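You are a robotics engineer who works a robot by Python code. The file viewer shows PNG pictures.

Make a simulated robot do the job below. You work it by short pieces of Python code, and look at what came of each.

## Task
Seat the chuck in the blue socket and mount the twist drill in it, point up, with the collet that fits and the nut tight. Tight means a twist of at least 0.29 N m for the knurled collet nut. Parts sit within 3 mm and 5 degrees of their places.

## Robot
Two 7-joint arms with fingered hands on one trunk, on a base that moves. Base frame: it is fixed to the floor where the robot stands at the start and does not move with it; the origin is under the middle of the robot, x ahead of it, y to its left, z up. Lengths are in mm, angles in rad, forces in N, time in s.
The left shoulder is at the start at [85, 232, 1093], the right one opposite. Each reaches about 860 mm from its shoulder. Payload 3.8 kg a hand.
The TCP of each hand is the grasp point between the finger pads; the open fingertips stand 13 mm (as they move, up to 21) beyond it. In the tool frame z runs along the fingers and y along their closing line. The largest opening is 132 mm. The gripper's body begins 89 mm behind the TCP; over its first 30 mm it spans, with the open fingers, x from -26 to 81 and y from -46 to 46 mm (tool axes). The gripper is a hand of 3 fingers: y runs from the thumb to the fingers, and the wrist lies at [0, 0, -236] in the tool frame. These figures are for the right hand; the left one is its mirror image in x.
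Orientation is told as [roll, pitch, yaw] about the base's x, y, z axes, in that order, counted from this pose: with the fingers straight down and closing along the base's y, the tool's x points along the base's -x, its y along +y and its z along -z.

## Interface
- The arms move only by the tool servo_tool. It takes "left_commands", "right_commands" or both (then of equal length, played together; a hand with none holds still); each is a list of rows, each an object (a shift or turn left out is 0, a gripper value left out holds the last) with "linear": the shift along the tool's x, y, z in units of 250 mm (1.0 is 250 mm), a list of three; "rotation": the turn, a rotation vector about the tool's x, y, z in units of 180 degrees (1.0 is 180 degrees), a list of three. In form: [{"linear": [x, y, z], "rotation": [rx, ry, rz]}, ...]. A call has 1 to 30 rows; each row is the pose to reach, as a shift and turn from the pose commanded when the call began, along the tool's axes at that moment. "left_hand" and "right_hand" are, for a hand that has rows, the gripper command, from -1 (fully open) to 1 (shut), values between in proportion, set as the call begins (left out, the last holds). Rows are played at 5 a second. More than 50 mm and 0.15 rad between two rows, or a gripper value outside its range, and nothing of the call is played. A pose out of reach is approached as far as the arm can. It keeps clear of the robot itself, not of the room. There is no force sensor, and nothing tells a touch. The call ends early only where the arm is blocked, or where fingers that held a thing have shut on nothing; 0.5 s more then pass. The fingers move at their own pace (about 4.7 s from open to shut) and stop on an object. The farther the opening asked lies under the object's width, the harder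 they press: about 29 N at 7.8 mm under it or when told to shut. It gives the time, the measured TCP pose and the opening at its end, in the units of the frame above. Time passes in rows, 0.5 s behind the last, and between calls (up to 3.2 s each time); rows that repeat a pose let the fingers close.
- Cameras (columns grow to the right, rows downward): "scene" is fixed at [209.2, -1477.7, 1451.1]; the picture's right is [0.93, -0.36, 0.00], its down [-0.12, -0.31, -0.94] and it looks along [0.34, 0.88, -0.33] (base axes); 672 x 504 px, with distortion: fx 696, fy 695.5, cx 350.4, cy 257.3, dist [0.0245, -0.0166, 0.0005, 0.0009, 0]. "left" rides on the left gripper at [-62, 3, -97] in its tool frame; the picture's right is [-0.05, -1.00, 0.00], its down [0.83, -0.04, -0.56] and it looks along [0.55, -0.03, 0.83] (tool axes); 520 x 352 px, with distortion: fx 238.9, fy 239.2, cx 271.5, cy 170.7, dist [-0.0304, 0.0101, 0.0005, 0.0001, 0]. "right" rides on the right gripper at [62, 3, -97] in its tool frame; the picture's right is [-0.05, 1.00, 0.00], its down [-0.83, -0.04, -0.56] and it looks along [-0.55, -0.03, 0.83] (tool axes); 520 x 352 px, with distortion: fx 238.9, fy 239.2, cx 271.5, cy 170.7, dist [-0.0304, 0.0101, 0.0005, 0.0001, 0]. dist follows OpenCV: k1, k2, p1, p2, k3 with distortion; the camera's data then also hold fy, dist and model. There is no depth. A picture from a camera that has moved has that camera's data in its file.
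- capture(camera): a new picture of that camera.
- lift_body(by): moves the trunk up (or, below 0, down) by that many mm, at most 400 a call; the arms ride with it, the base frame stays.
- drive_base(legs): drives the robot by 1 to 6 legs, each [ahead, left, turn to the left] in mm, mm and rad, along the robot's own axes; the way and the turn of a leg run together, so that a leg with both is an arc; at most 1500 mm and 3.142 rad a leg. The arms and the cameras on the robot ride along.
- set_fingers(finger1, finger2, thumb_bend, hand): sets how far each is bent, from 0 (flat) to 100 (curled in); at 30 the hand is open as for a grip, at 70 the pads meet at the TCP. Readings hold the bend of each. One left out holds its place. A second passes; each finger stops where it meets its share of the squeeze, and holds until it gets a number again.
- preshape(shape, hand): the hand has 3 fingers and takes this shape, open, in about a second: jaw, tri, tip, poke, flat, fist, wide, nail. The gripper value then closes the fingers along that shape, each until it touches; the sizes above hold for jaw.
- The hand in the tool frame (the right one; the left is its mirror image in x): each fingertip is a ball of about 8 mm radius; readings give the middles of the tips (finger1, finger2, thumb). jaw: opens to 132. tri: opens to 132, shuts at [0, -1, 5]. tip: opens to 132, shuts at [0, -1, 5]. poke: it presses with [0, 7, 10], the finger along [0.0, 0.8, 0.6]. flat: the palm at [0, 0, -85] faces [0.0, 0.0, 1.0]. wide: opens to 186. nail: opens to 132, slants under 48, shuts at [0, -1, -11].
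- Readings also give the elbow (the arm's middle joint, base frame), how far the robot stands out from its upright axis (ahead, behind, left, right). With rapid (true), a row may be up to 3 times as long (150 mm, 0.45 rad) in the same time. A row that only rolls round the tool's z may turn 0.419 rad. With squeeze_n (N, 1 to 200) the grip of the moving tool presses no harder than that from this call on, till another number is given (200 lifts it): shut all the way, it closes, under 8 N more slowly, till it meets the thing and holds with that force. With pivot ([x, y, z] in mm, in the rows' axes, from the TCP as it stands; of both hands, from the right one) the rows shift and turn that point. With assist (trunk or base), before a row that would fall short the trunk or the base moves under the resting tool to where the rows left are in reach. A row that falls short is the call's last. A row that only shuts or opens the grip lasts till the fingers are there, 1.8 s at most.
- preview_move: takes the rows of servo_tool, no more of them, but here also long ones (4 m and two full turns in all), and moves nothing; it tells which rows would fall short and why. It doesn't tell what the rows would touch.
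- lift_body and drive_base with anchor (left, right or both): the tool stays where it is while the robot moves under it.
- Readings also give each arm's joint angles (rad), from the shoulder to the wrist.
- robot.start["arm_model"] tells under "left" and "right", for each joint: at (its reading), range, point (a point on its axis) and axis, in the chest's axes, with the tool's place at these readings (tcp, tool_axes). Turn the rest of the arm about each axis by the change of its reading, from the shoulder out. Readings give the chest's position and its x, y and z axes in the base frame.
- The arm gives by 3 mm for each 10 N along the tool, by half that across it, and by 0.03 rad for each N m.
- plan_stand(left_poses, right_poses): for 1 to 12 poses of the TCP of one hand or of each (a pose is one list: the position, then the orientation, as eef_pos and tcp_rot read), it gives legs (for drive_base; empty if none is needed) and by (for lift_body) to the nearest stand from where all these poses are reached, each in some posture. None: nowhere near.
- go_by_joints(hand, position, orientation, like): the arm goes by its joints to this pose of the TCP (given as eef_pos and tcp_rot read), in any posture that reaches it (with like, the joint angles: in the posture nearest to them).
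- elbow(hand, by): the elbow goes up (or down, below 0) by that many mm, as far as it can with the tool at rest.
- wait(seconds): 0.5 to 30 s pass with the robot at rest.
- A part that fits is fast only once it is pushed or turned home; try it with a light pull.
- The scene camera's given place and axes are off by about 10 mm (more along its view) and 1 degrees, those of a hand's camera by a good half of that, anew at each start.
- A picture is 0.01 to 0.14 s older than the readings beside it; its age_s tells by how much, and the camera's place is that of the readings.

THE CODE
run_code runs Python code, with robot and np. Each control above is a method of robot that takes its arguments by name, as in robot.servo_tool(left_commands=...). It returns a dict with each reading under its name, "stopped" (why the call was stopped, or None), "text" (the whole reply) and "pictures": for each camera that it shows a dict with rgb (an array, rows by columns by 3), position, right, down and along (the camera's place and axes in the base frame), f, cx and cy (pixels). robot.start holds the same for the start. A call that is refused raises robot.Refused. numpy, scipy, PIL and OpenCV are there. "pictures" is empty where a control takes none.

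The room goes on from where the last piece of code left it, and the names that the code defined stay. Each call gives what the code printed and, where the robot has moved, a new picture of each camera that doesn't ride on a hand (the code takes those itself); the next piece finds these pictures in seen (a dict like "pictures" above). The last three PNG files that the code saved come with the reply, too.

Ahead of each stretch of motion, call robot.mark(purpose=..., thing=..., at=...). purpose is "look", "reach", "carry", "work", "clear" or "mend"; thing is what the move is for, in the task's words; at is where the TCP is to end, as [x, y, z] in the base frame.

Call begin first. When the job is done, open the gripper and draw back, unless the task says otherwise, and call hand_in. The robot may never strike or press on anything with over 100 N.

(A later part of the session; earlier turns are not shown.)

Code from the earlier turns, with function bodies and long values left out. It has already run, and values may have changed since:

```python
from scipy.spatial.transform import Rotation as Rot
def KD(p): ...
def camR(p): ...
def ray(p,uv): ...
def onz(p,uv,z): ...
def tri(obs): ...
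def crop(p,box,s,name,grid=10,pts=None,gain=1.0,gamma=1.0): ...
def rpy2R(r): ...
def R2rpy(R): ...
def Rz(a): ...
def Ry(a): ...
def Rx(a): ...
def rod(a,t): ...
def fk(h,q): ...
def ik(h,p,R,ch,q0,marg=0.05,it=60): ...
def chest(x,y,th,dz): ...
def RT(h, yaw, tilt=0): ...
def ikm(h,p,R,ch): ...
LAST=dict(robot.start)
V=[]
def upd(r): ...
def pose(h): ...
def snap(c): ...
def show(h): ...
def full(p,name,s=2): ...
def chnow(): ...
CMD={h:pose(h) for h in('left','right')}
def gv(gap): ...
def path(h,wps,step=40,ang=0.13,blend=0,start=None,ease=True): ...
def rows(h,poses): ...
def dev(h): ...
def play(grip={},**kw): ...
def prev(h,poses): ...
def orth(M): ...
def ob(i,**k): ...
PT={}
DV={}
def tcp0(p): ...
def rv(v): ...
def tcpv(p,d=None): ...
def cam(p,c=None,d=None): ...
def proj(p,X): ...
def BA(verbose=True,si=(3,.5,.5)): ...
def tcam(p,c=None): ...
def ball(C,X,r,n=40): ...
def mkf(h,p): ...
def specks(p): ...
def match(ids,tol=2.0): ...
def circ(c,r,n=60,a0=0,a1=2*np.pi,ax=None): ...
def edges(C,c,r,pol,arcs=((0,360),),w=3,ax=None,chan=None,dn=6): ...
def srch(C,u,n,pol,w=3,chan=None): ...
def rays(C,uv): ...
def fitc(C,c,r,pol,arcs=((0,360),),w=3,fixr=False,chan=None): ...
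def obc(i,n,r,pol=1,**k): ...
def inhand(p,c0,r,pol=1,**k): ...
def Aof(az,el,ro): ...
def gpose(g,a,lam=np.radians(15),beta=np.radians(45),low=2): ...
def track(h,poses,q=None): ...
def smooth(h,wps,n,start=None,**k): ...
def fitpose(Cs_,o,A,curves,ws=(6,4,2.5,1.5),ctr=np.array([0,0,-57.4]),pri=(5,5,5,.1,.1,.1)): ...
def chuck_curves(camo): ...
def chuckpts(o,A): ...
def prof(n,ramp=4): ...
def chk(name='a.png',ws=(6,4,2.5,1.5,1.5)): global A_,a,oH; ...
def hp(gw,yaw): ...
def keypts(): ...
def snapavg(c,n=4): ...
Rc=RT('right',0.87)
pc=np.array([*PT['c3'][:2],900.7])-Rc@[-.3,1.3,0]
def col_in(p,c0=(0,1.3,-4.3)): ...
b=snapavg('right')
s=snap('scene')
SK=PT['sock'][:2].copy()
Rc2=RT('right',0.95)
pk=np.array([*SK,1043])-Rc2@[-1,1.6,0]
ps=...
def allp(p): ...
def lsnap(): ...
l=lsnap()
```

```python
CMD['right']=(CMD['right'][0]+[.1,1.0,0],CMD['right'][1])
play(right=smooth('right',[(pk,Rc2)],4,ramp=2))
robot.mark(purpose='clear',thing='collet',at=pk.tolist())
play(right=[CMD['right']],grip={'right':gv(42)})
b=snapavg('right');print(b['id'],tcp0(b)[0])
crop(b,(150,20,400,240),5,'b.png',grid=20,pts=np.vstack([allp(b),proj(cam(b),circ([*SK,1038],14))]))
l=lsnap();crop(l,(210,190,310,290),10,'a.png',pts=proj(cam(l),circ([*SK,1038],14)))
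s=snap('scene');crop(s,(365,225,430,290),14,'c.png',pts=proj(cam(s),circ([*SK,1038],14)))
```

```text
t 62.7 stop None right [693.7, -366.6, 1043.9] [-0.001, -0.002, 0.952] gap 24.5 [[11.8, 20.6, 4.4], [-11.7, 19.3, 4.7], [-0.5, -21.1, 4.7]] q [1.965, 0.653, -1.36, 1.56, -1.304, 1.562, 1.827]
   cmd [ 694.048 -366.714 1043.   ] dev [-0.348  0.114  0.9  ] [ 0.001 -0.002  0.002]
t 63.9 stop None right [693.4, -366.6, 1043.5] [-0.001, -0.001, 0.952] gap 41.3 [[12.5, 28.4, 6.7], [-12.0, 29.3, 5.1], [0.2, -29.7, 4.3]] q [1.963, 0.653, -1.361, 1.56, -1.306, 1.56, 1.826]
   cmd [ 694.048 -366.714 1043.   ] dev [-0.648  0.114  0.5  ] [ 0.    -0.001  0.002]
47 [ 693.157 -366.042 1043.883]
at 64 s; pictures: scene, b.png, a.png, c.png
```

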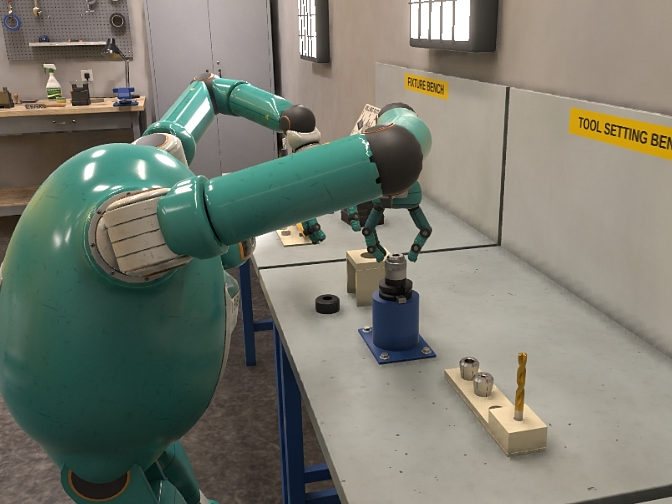

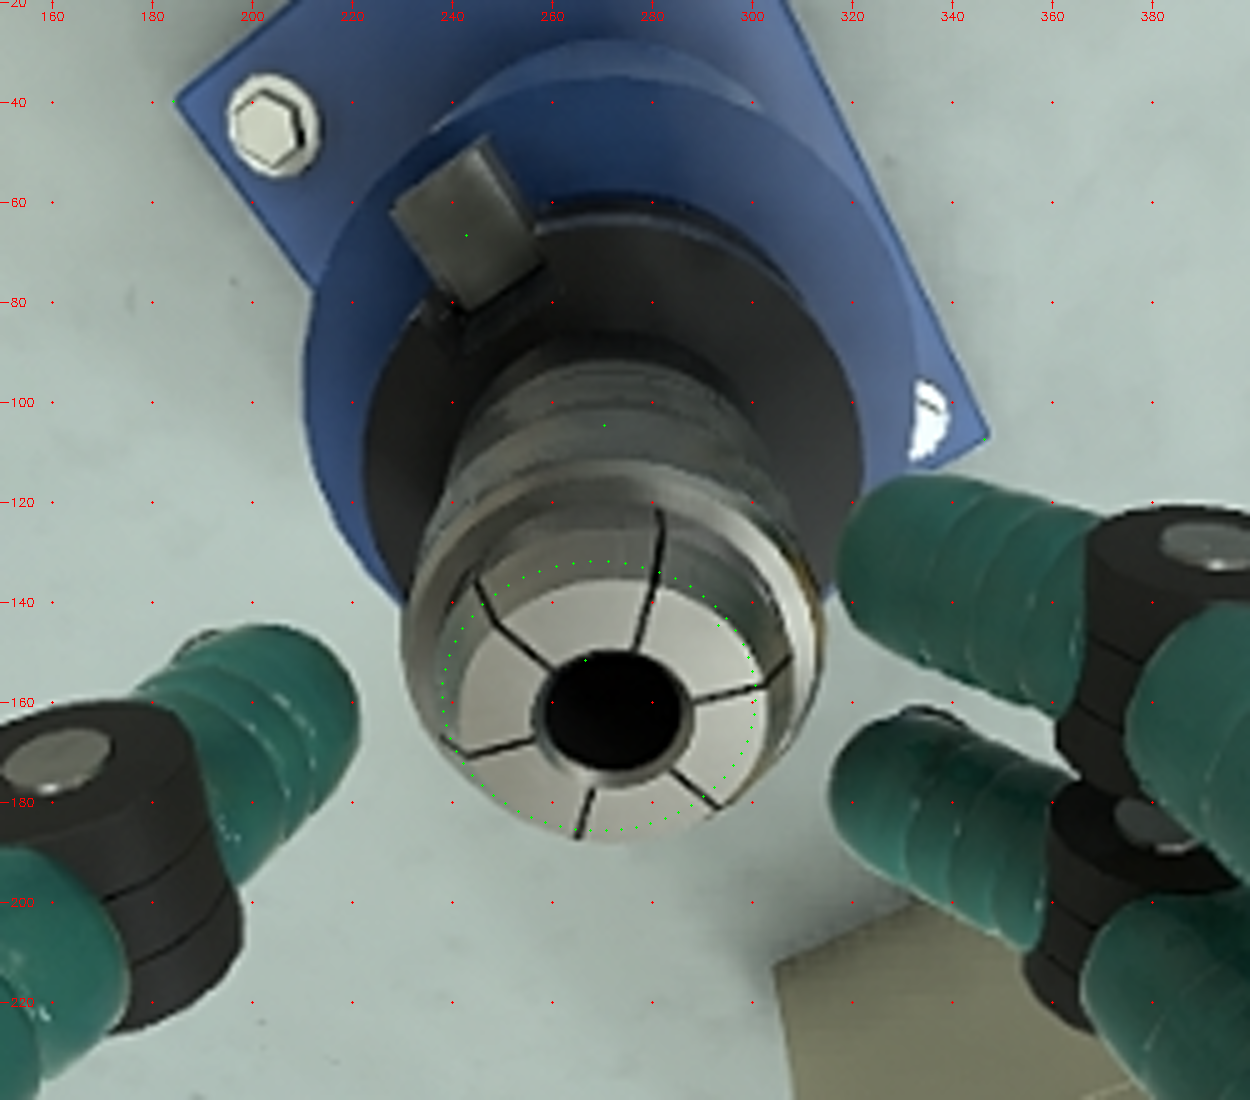

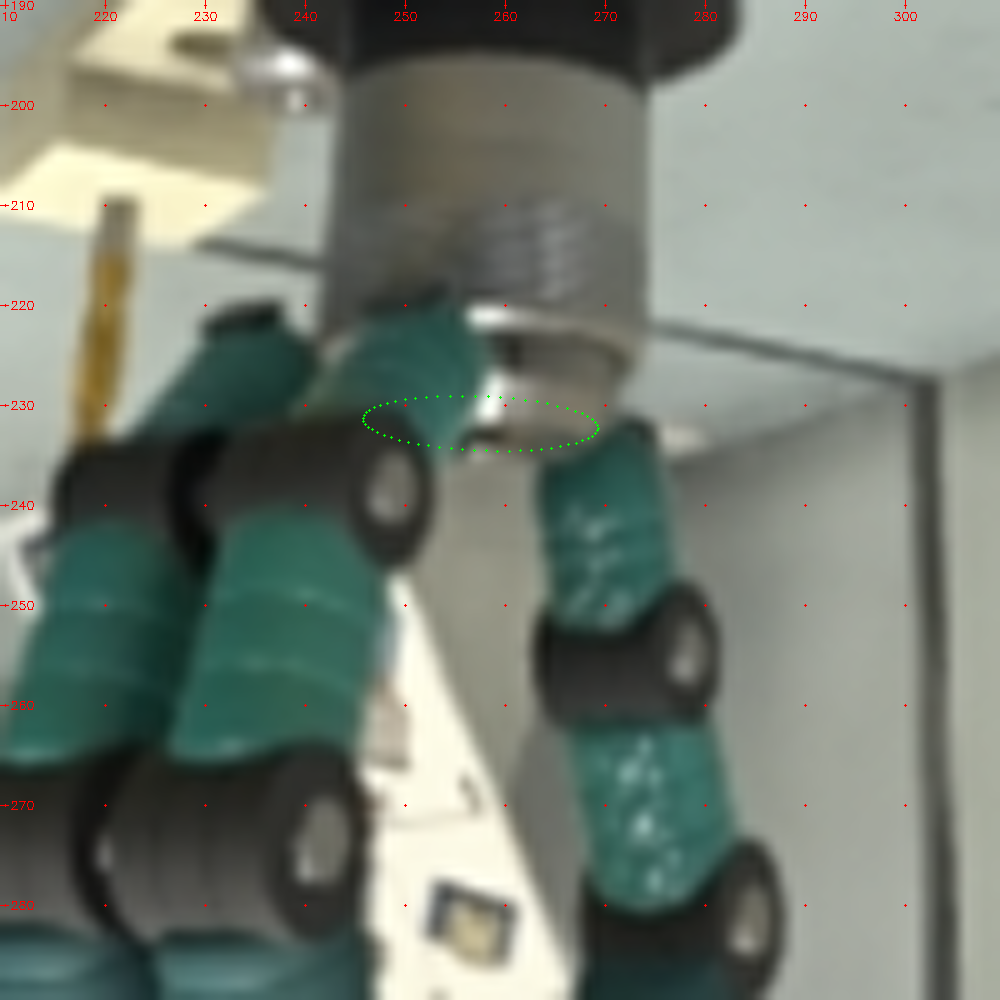

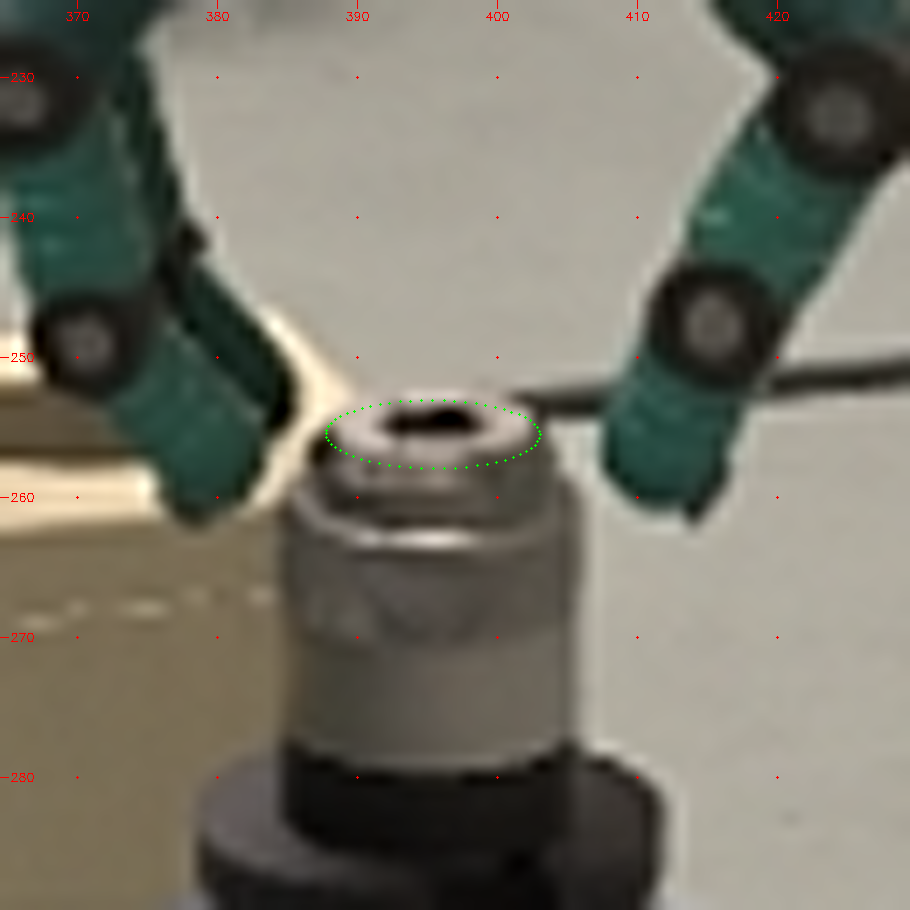

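```python
C=cam(b)
print('collet',fitc(C,[*SK,1040],13.93,0,w=4,fixr=True)[:3])
print('flange',fitc(C,[*SK,984.5],31.5,0,arcs=((125,200),(290,345)),fixr=True)[:3])
print('sock',fitc(C,PT['sock'],43.8,0,arcs=((165,250),(280,335)),fixr=True)[:3])
C8=cam(V[8])
for z in(995,990,985,980,975):print(z,[round(np.linalg.norm(onz(C8,uv,z)[:2]-PT['chuck'][:2]),1) for uv in[(281,132.7),(268,127),(295,127)]],16.25-(1030-z)*.1405)
print(fitc(cam(V[41]),PT['drillb'],6.5,0,arcs=((20,250),),w=2)[:3],PT['tip'],PT['drillb'])
for uv in [(185,48)]:print(onz(cam(V[39]),uv,1004))
Rd=RT('right',0.65,np.pi/2);pd=np.array([723.8,-731.3,955])-Rd@[0,0,3]
Rd2=RT('right',0.9,np.pi/2)
ps=path('right',[(pk+[0,-5,35],Rc2),([670,-660,1060],RT('right',.75,1.1)),(pd-55*Rd[:,2]+[0,0,70],Rd),(pd-45*Rd[:,2],Rd),(pd,Rd),(pd+[0,0,60],Rd),([700,-450,1145],Rd2),([*SK,1145],Rd2),([*SK,1075],Rd2)],step=50,ang=.2)
track('right',ps);prev('right',ps)
```

```text
collet (array([ 693.4  , -362.862, 1038.066]), 13.93, np.float64(0.07325292772397152))
flange (array([ 692.403, -364.146,  985.593]), 31.5, np.float64(0.08892193013230454))
sock (array([ 692.177, -364.806,  961.525]), 43.8, np.float64(0.07479344025350088))
995 [np.float64(13.9), np.float64(13.3), np.float64(14.4)] 11.3325
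990 [np.float64(16.2), np.float64(14.9), np.float64(16.2)] 10.629999999999999
985 [np.float64(18.5), np.float64(16.6), np.float64(18.1)] 9.927499999999998
980 [np.float64(20.8), np.float64(18.5), np.float64(20.1)] 9.225
975 [np.float64(23.1), np.float64(20.4), np.float64(22.1)] 8.522499999999999
(array([ 723.78 , -730.919,  899.456]), np.float64(6.619704103384315), np.float64(0.08382475818990498)) [ 723.222 -731.171 1003.348] [ 724.403 -731.431  899.456]
[ 724.137 -731.116 1004.   ]
[ 694. -370. 1067.] [ 2.04  0.68 -1.41  1.54 -1.22  1.55  1.79] 0.0 [ 553. -634. 1299.]
[ 691. -410. 1076.] [ 2.02  0.9  -1.4   1.76 -1.26  1.41  1.81] 0.0 [ 525. -699. 1305.]
[ 687. -460. 1073.] [ 1.93  1.16 -1.37  1.97 -1.33  1.23  1.8 ] 0.0 [ 476. -771. 1293.]
[ 683. -509. 1069.] [ 1.8   1.41 -1.33  2.12 -1.38  1.02  1.72] 0.0 [ 412. -826. 1276.]
[ 679. -558. 1066.] [ 1.64  1.65 -1.3   2.19 -1.32  0.76  1.53] 0.0 [ 341. -859. 1266.]
[ 674. -607. 1063.] [ 1.46  1.84 -1.31  2.19 -1.03  0.49  1.11] 0.0 [ 280. -868. 1268.]
[ 670. -656. 1060.] [ 1.34  1.95 -1.39  2.12 -0.21  0.38  0.21] 0.0 [ 245. -867. 1274.]
[ 673. -701. 1047.] [ 1.3   1.94 -1.58  2.    0.52  0.53 -0.61] 0.0 [ 245. -869. 1267.]
[ 676. -744. 1032.] [ 1.18  1.86 -1.66  1.84  0.83  0.83 -0.95] 0.0 [ 264. -874. 1248.]
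[ 680. -764. 1001.] [ 1.07  1.74 -1.66  1.69  0.95  1.01 -1.07] 0.0 [ 288. -878. 1218.]
[ 688. -758.  955.] [ 0.99  1.62 -1.64  1.6   0.97  1.03 -1.14] 0.0 [ 310. -878. 1185.]
[ 721. -733.  963.] [ 1.02  1.57 -1.58  1.62  0.98  0.93 -1.14] 0.0 [ 325. -875. 1177.]
[ 721. -733. 1012.] [ 1.07  1.68 -1.54  1.71  0.96  0.86 -1.06] 0.0 [ 306. -877. 1207.]
[ 718. -691. 1035.] [ 1.09  1.71 -1.49  1.85  0.98  0.76 -1.1 ] 0.0 [ 301. -877. 1216.]
[ 715. -646. 1055.] [ 1.12  1.72 -1.44  1.97  1.02  0.66 -1.15] 0.0 [ 301. -876. 1221.]
[ 711. -601. 1076.] [ 1.14  1.71 -1.38  2.08  1.09  0.55 -1.21] 0.0 [ 305. -875. 1223.]
[ 708. -556. 1096.] [ 1.17  1.68 -1.32  2.17  1.2   0.44 -1.3 ] 0.0 [ 316. -874. 1221.]
[ 705. -511. 1117.] [ 1.19  1.62 -1.24  2.24  1.39  0.33 -1.46] 0.0 [ 332. -871. 1214.]
[ 701. -466. 1138.] [ 1.23  1.54 -1.16  2.29  1.75  0.23 -1.79] 0.0 [ 356. -865. 1205.]
[ 698. -419. 1145.] [ 1.52  1.45 -1.45  2.34  2.19  0.35 -2.2 ] 0.0 [ 397. -846. 1227.]
[ 694. -369. 1145.] [ 1.8   1.3  -1.73  2.36  2.38  0.55 -2.32] 0.0 [ 444. -811. 1260.]
[ 693. -365. 1100.] [ 1.74  1.22 -1.81  2.33  2.24  0.65 -2.29] 0.0 [ 463. -802. 1239.]
[ 693. -365. 1075.] [ 1.69  1.18 -1.84  2.3   2.17  0.68 -2.27] 0.0 [ 471. -798. 1224.]
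every row is in reach
right fingertips at the last pose, as now bent (base frame): [[675.0, -343.0, 1063.0], [673.0, -343.0, 1087.0], [719.0, -381.0, 1075.0]]
at 64 s; pictures: scene
```

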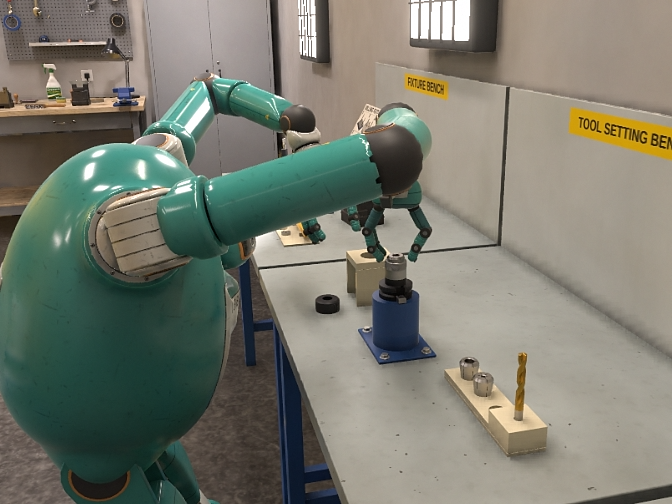

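```python
DR=np.array([724.0,-731.3]);pd=np.array([*DR,948])-Rd@[0,0,4]
ps=smooth('right',[(pk+[0,-3,38],Rc2),([655,-680,1062],RT('right',.72,1.2)),(pd-62*Rd[:,2]+[0,0,45],Rd),(pd-30*Rd[:,2],Rd)],26,ramp=3,blend=20,ang=.006)
for p,R in ps[10::2]:print(p.round(),min(np.hypot(np.linalg.norm((p+R@T)[:2]-DR),max(0,(p+R@T)[2]-1004)) for T in([12,29,5],[-12,29,5],[0,-30,4],[0,-42,-16],[-12,42,-16])).round())
if prev('right',ps).startswith('every'):
    robot.mark(purpose='reach',thing='twist drill',at=pd.tolist())
    play(right=ps,grip={'right':gv(32)})
    b=snapavg('right');print(b['id'],tcp0(b)[0])
    crop(b,(0,0,520,352),3,'b.png',grid=20,pts=np.vstack([allp(b)]+[proj(cam(b),circ([*DR,z],6,12)) for z in(910,948,990)]))
```

```text
[ 672. -547. 1070.] 171.0
[ 666. -591. 1067.] 133.0
[ 661. -634. 1065.] 101.0
[ 657. -676. 1060.] 79.0
[ 661. -712. 1038.] 53.0
[ 667. -746. 1012.] 51.0
[ 677. -766.  983.] 61.0
[ 694. -754.  954.] 44.0
every row is in reach
right fingertips at the last pose, as now bent (base frame): [[684.0, -726.0, 936.0], [683.0, -726.0, 960.0], [718.0, -774.0, 948.0]]
t 69.6 stop None right [696.4, -753.1, 948.2] [1.941, -1.573, -1.286] gap 33.5 [[12.1, 24.6, 5.2], [-11.4, 23.8, 5.1], [0.0, -26.0, 4.4]] q [1.159, 1.573, -1.864, 1.58, 1.045, 1.077, -1.183]
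   cmd [ 696.933 -751.876  948.   ] dev [-0.533 -1.224  0.2  ] [-0.002 -0.001  0.005]
50 [ 696.646 -752.588  948.785]
at 70 s; pictures: scene, b.png
```

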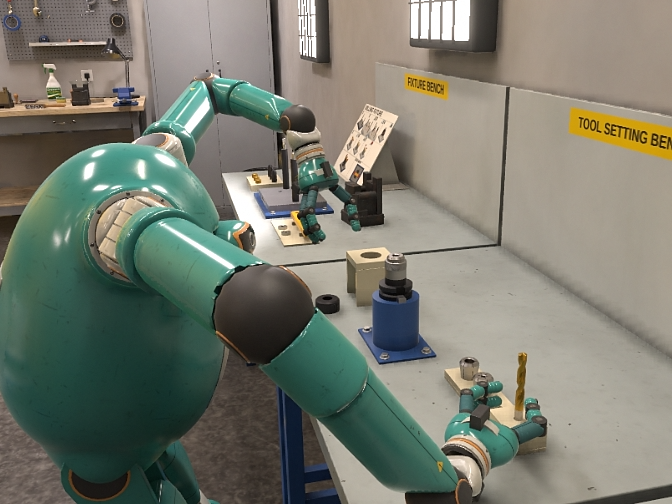

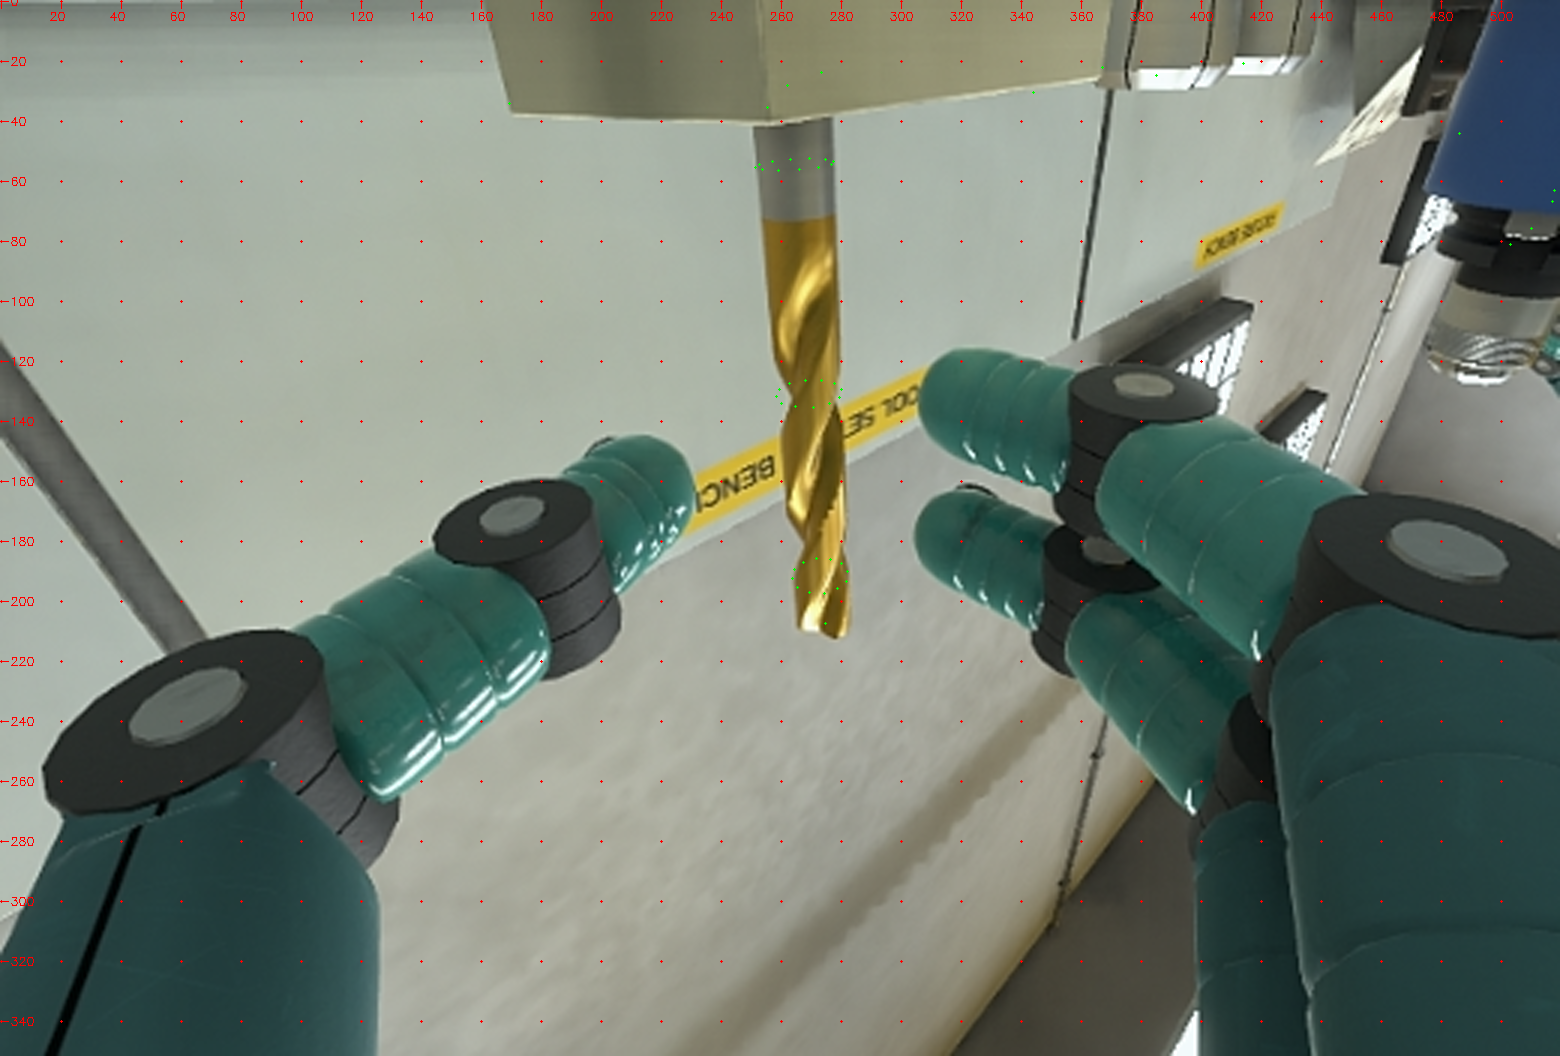

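```python
p,R=CMD['right'];Rd=R@Rz(np.pi);pd=np.array([*DR,951])-Rd@[0,0,4]
ps=[(p+[0,0,10],R@Rz(.12))]+[(p+[0,0,10],R@Rz(.12+(np.pi-.24)*f)) for f in np.cumsum([.8,1,1,1,1,1,1,.8])/7.6]
ps+=[(p+[0,0,9]+5*Rd[:,2],R@Rz(np.pi-.001))]
if prev('right',ps).startswith('every'):
    robot.mark(purpose='reach',thing='twist drill',at=pd.tolist())
    play(right=ps)
    b=snapavg('right');print(b['id'],tcp0(b)[0])
    crop(b,(0,0,520,352),3,'b.png',grid=20,pts=np.vstack([allp(b)]+[proj(cam(b),circ([*DR,z],6,12)) for z in(910,948,990)]))
```

```text
every row is in reach
right fingertips at the last pose, as now bent (base frame): [[719.0, -765.0, 969.0], [719.0, -765.0, 945.0], [689.0, -727.0, 957.0]]
t 71.9 stop None right [700.4, -749.6, 957.3] [-0.867, 1.565, 2.927] gap 33.5 [[12.1, 24.6, 5.2], [-11.4, 23.8, 5.1], [0.0, -26.0, 4.4]] q [1.386, 1.557, -2.135, 1.6, 1.129, 1.121, 1.927]
   cmd [ 700.914 -748.85   957.   ] dev [-0.514 -0.75   0.3  ] [0.002 0.006 0.002]
51 [ 700.449 -748.9    958.296]
at 72 s; pictures: scene, b.png
```

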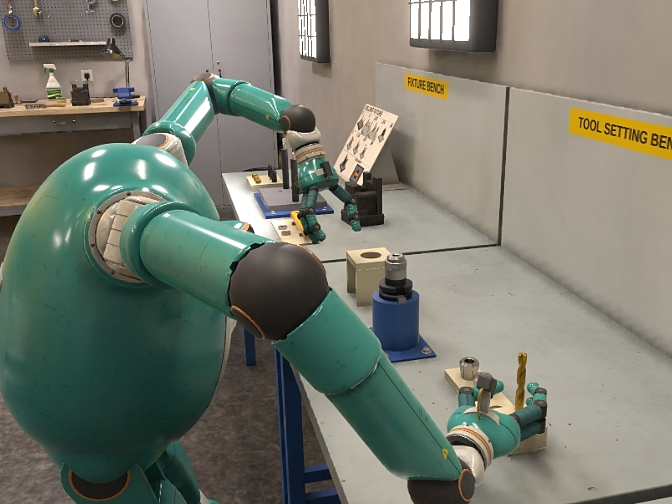

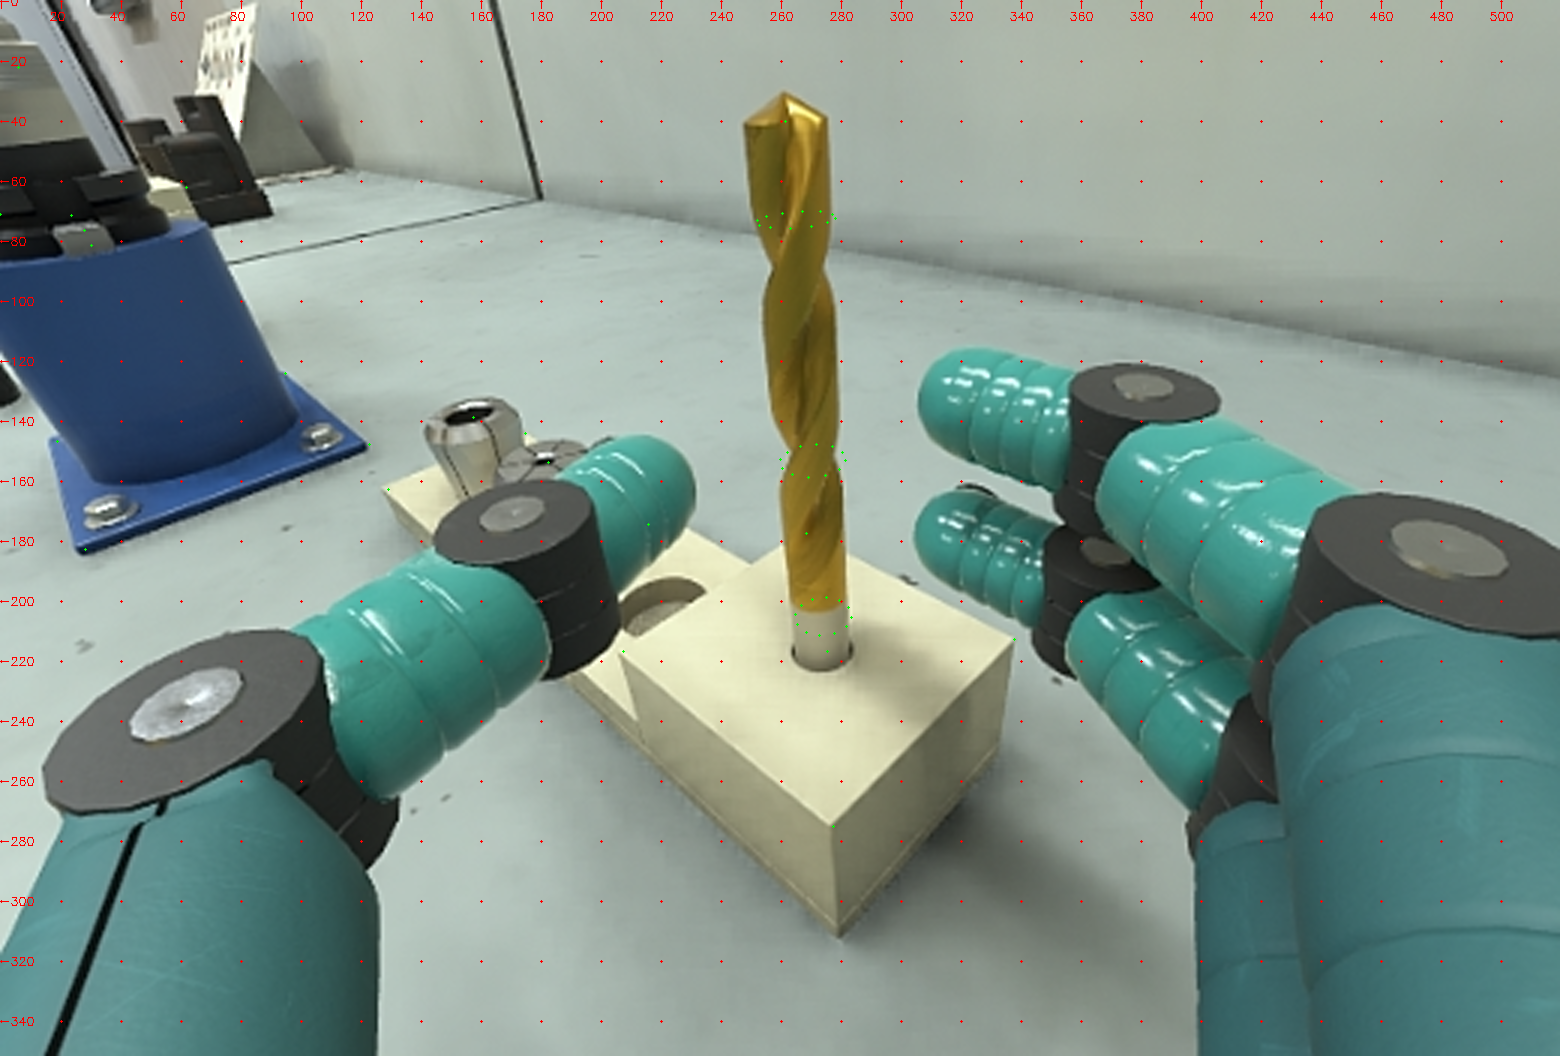

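```python
crop(b,(195,170,345,320),8,'a.png');crop(b,(0,110,190,195),8,'b.png');crop(V[50],(160,10,380,60),7,'c.png')
```

```text
at 72 s; pictures: a.png, b.png, c.png
```

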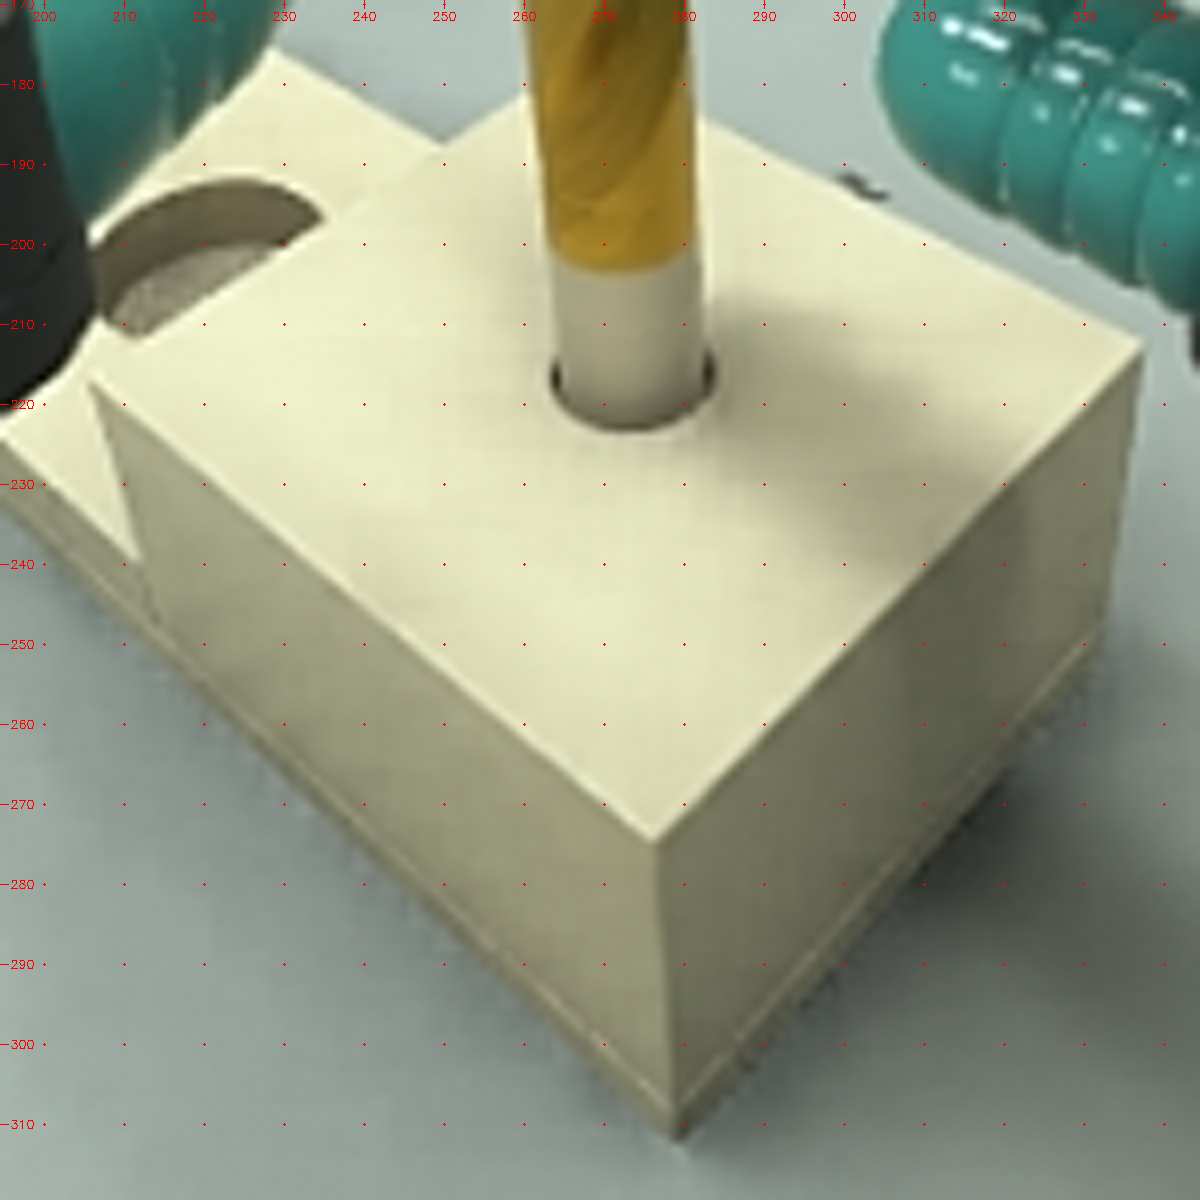

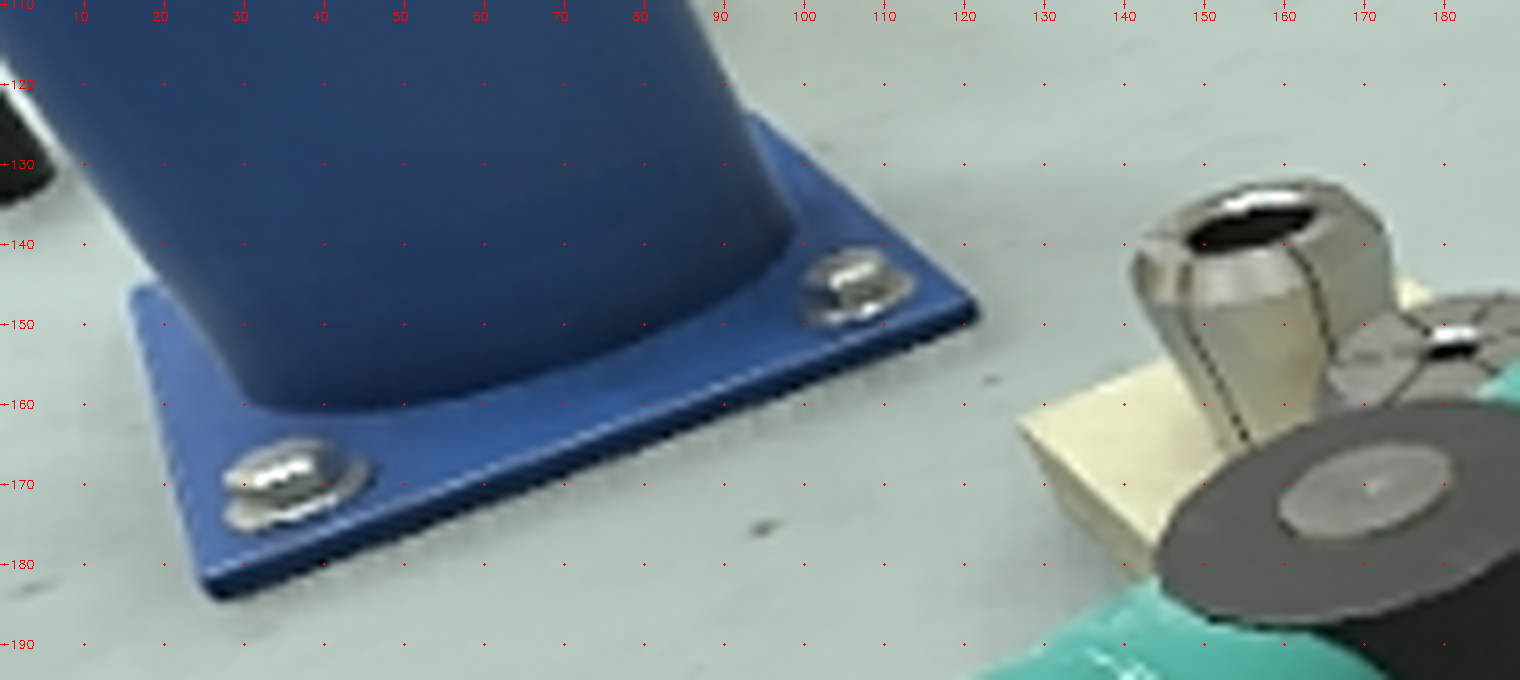

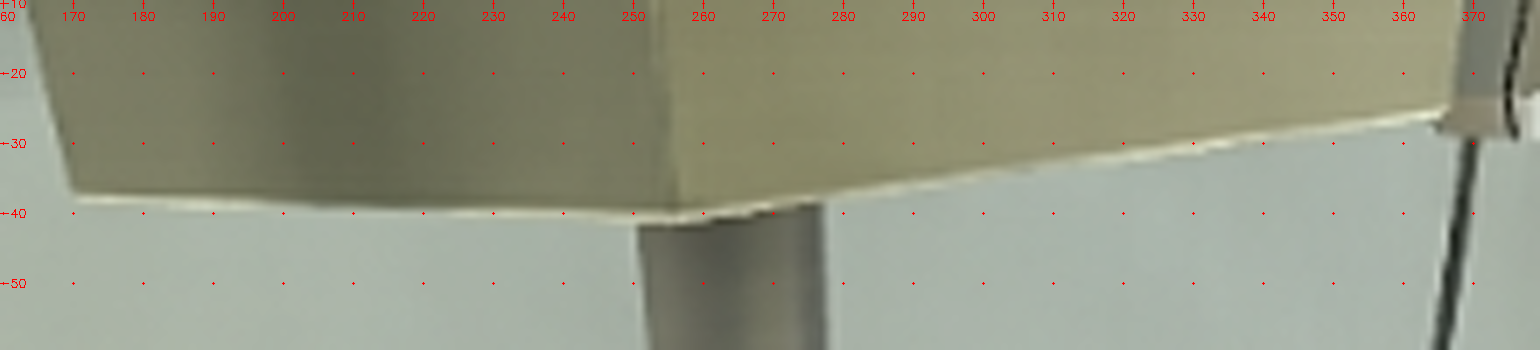

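```python
ob(51,blkA=(276.2,274.8),blkB=(205.4,216.8),blkC=(337.5,212.7),drillb=(273.5,216.3),plA=(24.6,181.3),plC=(121.5,146.5),plB=(15.3,145.8),rkA=(126.5,162.5),c1=(155.8,137),c2=(181.4,152.5),apex=(261.3,30))
ob(50,blkA=(256.3,41.3),blkB=(366.3,26.3),blkC=(170.3,38.3))
ob(39,apex=(185,47.7));ob(0,apex=(522.4,352.3));ob(38,apex=(216,249.5))
BA(False);match([51,45,47,43]);BA(False)
print(tcpv(b)[0],DV[51],DV[50],PT['apex'],PT['drillb'],Rot.from_matrix(tcpv(b)[1]@CMD['right'][1].T).as_rotvec())
```

```text
scene [-12.6   5.5  -2.3 -11.   15.3 -10.4  -0.5   0.    0. ] sd [2.1 2.6 1.9 1.1 1.3 1.  2.6 0.5 0.5]
left [-2.1  6.6 -3.6 -0.2 -1.7  3.7 -1.5 -0.1 -0.4] sd [0.4 0.3 0.5 1.6 1.  0.9 1.4 0.3 0.4]
right [-8.   1.  11.6 -3.3  1.3  0.2  1.3 -0.4 -0.2] sd [0.4 0.3 0.4 1.4 1.  1.  1.4 0.2 0.3]
bench 860.3295416138219
scene [-11.4   5.2  -2.5 -11.1  16.2 -11.1  -0.1   0.    0. ] sd [2.  2.6 1.8 1.1 1.2 0.9 2.5 0.5 0.5]
left [-2.   6.7 -3.6 -0.4 -1.7  3.7 -1.6 -0.2 -0.4] sd [0.4 0.3 0.5 1.6 1.  0.8 1.4 0.2 0.4]
right [-8.1  1.  11.6 -4.   1.4 -0.   1.1 -0.4 -0.3] sd [0.3 0.3 0.4 1.2 0.8 0.9 1.3 0.2 0.3]
bench 860.2807190319511
[ 701.453 -748.214  957.332] [ 1.004  0.685 -0.963 -1.284 -2.064 -0.95 ] [-0.002  0.315 -1.13  -0.388  0.743  0.063] [ 723.568 -731.158 1006.081] [ 723.951 -730.916  899.98 ] [0.001 0.004 0.001]
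at 72 s; pictures: none, as the robot has not moved
```

```python
CMD['right']=(CMD['right'][0]+[.4,.4,.2],rv(np.array([0,.003,.001]))@CMD['right'][1])
DR=np.array([723.8,-731.0]);pd=np.array([*DR,951])-Rd@[0,-.3,4]
play(right=smooth('right',[(pd,Rd)],4,ramp=2),grip={'right':gv(22)})
play(right=[CMD['right']]*2,grip={'right':1},squeeze_n=18)
b=snapavg('right');print(b['id'],tcp0(b)[0],LAST['right_bend'])
crop(b,(150,0,400,300),4,'b.png',grid=20)
```

```text
t 73.0 stop None right [719.8, -734.2, 950.5] [0.231, 1.568, -2.258] gap 21.7 [[11.9, 17.6, 5.2], [-12.1, 18.1, 5.2], [-0.5, -19.0, 4.1]] q [1.382, 1.503, -2.107, 1.583, 1.166, 1.087, 1.902]
   cmd [ 720.797 -733.66   951.   ] dev [-0.997 -0.54  -0.5  ] [-0.002  0.002  0.003]
t 74.5 stop None right [719.6, -734.4, 950.5] [0.013, 1.568, -2.475] gap 7.8 [[12.5, 11.5, 5.4], [-12.3, 11.9, 4.7], [0.0, -12.5, 3.7]] q [1.382, 1.503, -2.107, 1.583, 1.166, 1.087, 1.902]
   cmd [ 720.797 -733.66   951.   ] dev [-1.197 -0.74  -0.5  ] [-0.002  0.002  0.004]
52 [ 720.166 -734.337  951.989] [68.0, 68.0, 68.0]
at 75 s; pictures: scene, b.png
```

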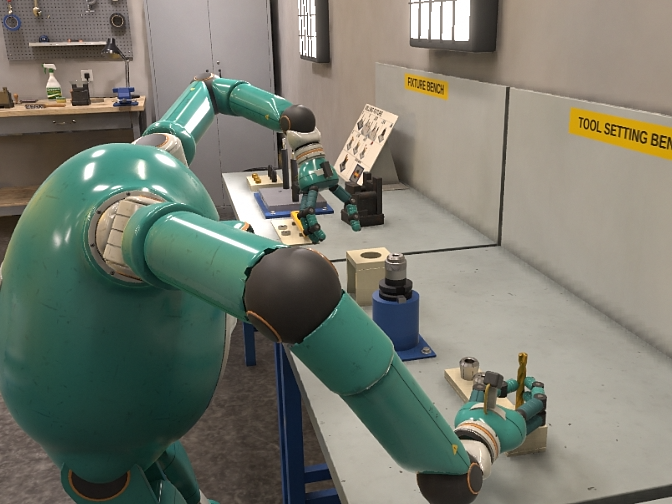

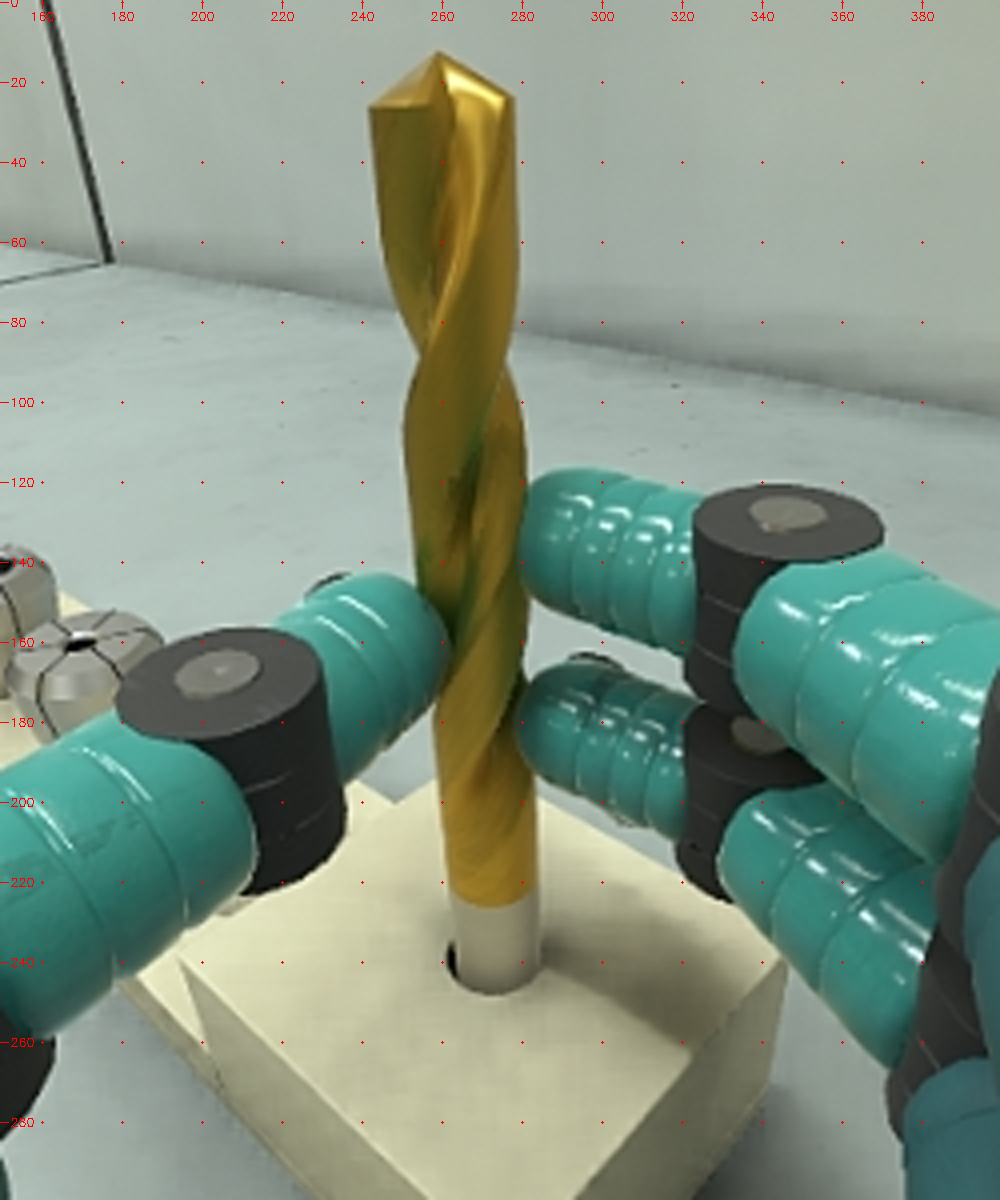

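```python
robot.mark(purpose='carry',thing='twist drill',at=[691,-368,1085])
play(right=smooth('right',[(pd+[0,0,58],Rd)],8,ramp=3))
b=snapavg('right');print(b['id'],tcp0(b)[0],LAST['right_bend'])
crop(b,(150,0,400,320),4,'b.png',grid=20,pts=allp(b))
s=snapavg('scene');crop(s,(480,300,560,430),9,'a.png')
```

```text
t 76.6 stop None right [720.0, -734.0, 1009.4] [2.732, 1.563, 0.241] gap 7.8 [[12.5, 11.5, 5.4], [-12.3, 11.9, 4.7], [0.0, -12.5, 3.7]] q [1.489, 1.639, -2.075, 1.696, 1.094, 0.979, 1.986]
   cmd [ 720.797 -733.66  1009.   ] dev [-0.797 -0.34   0.4  ] [ 0.002 -0.008  0.001]
53 [ 720.497 -734.108 1010.582] [68.0, 68.0, 68.0]
at 77 s; pictures: scene, b.png, a.png
```

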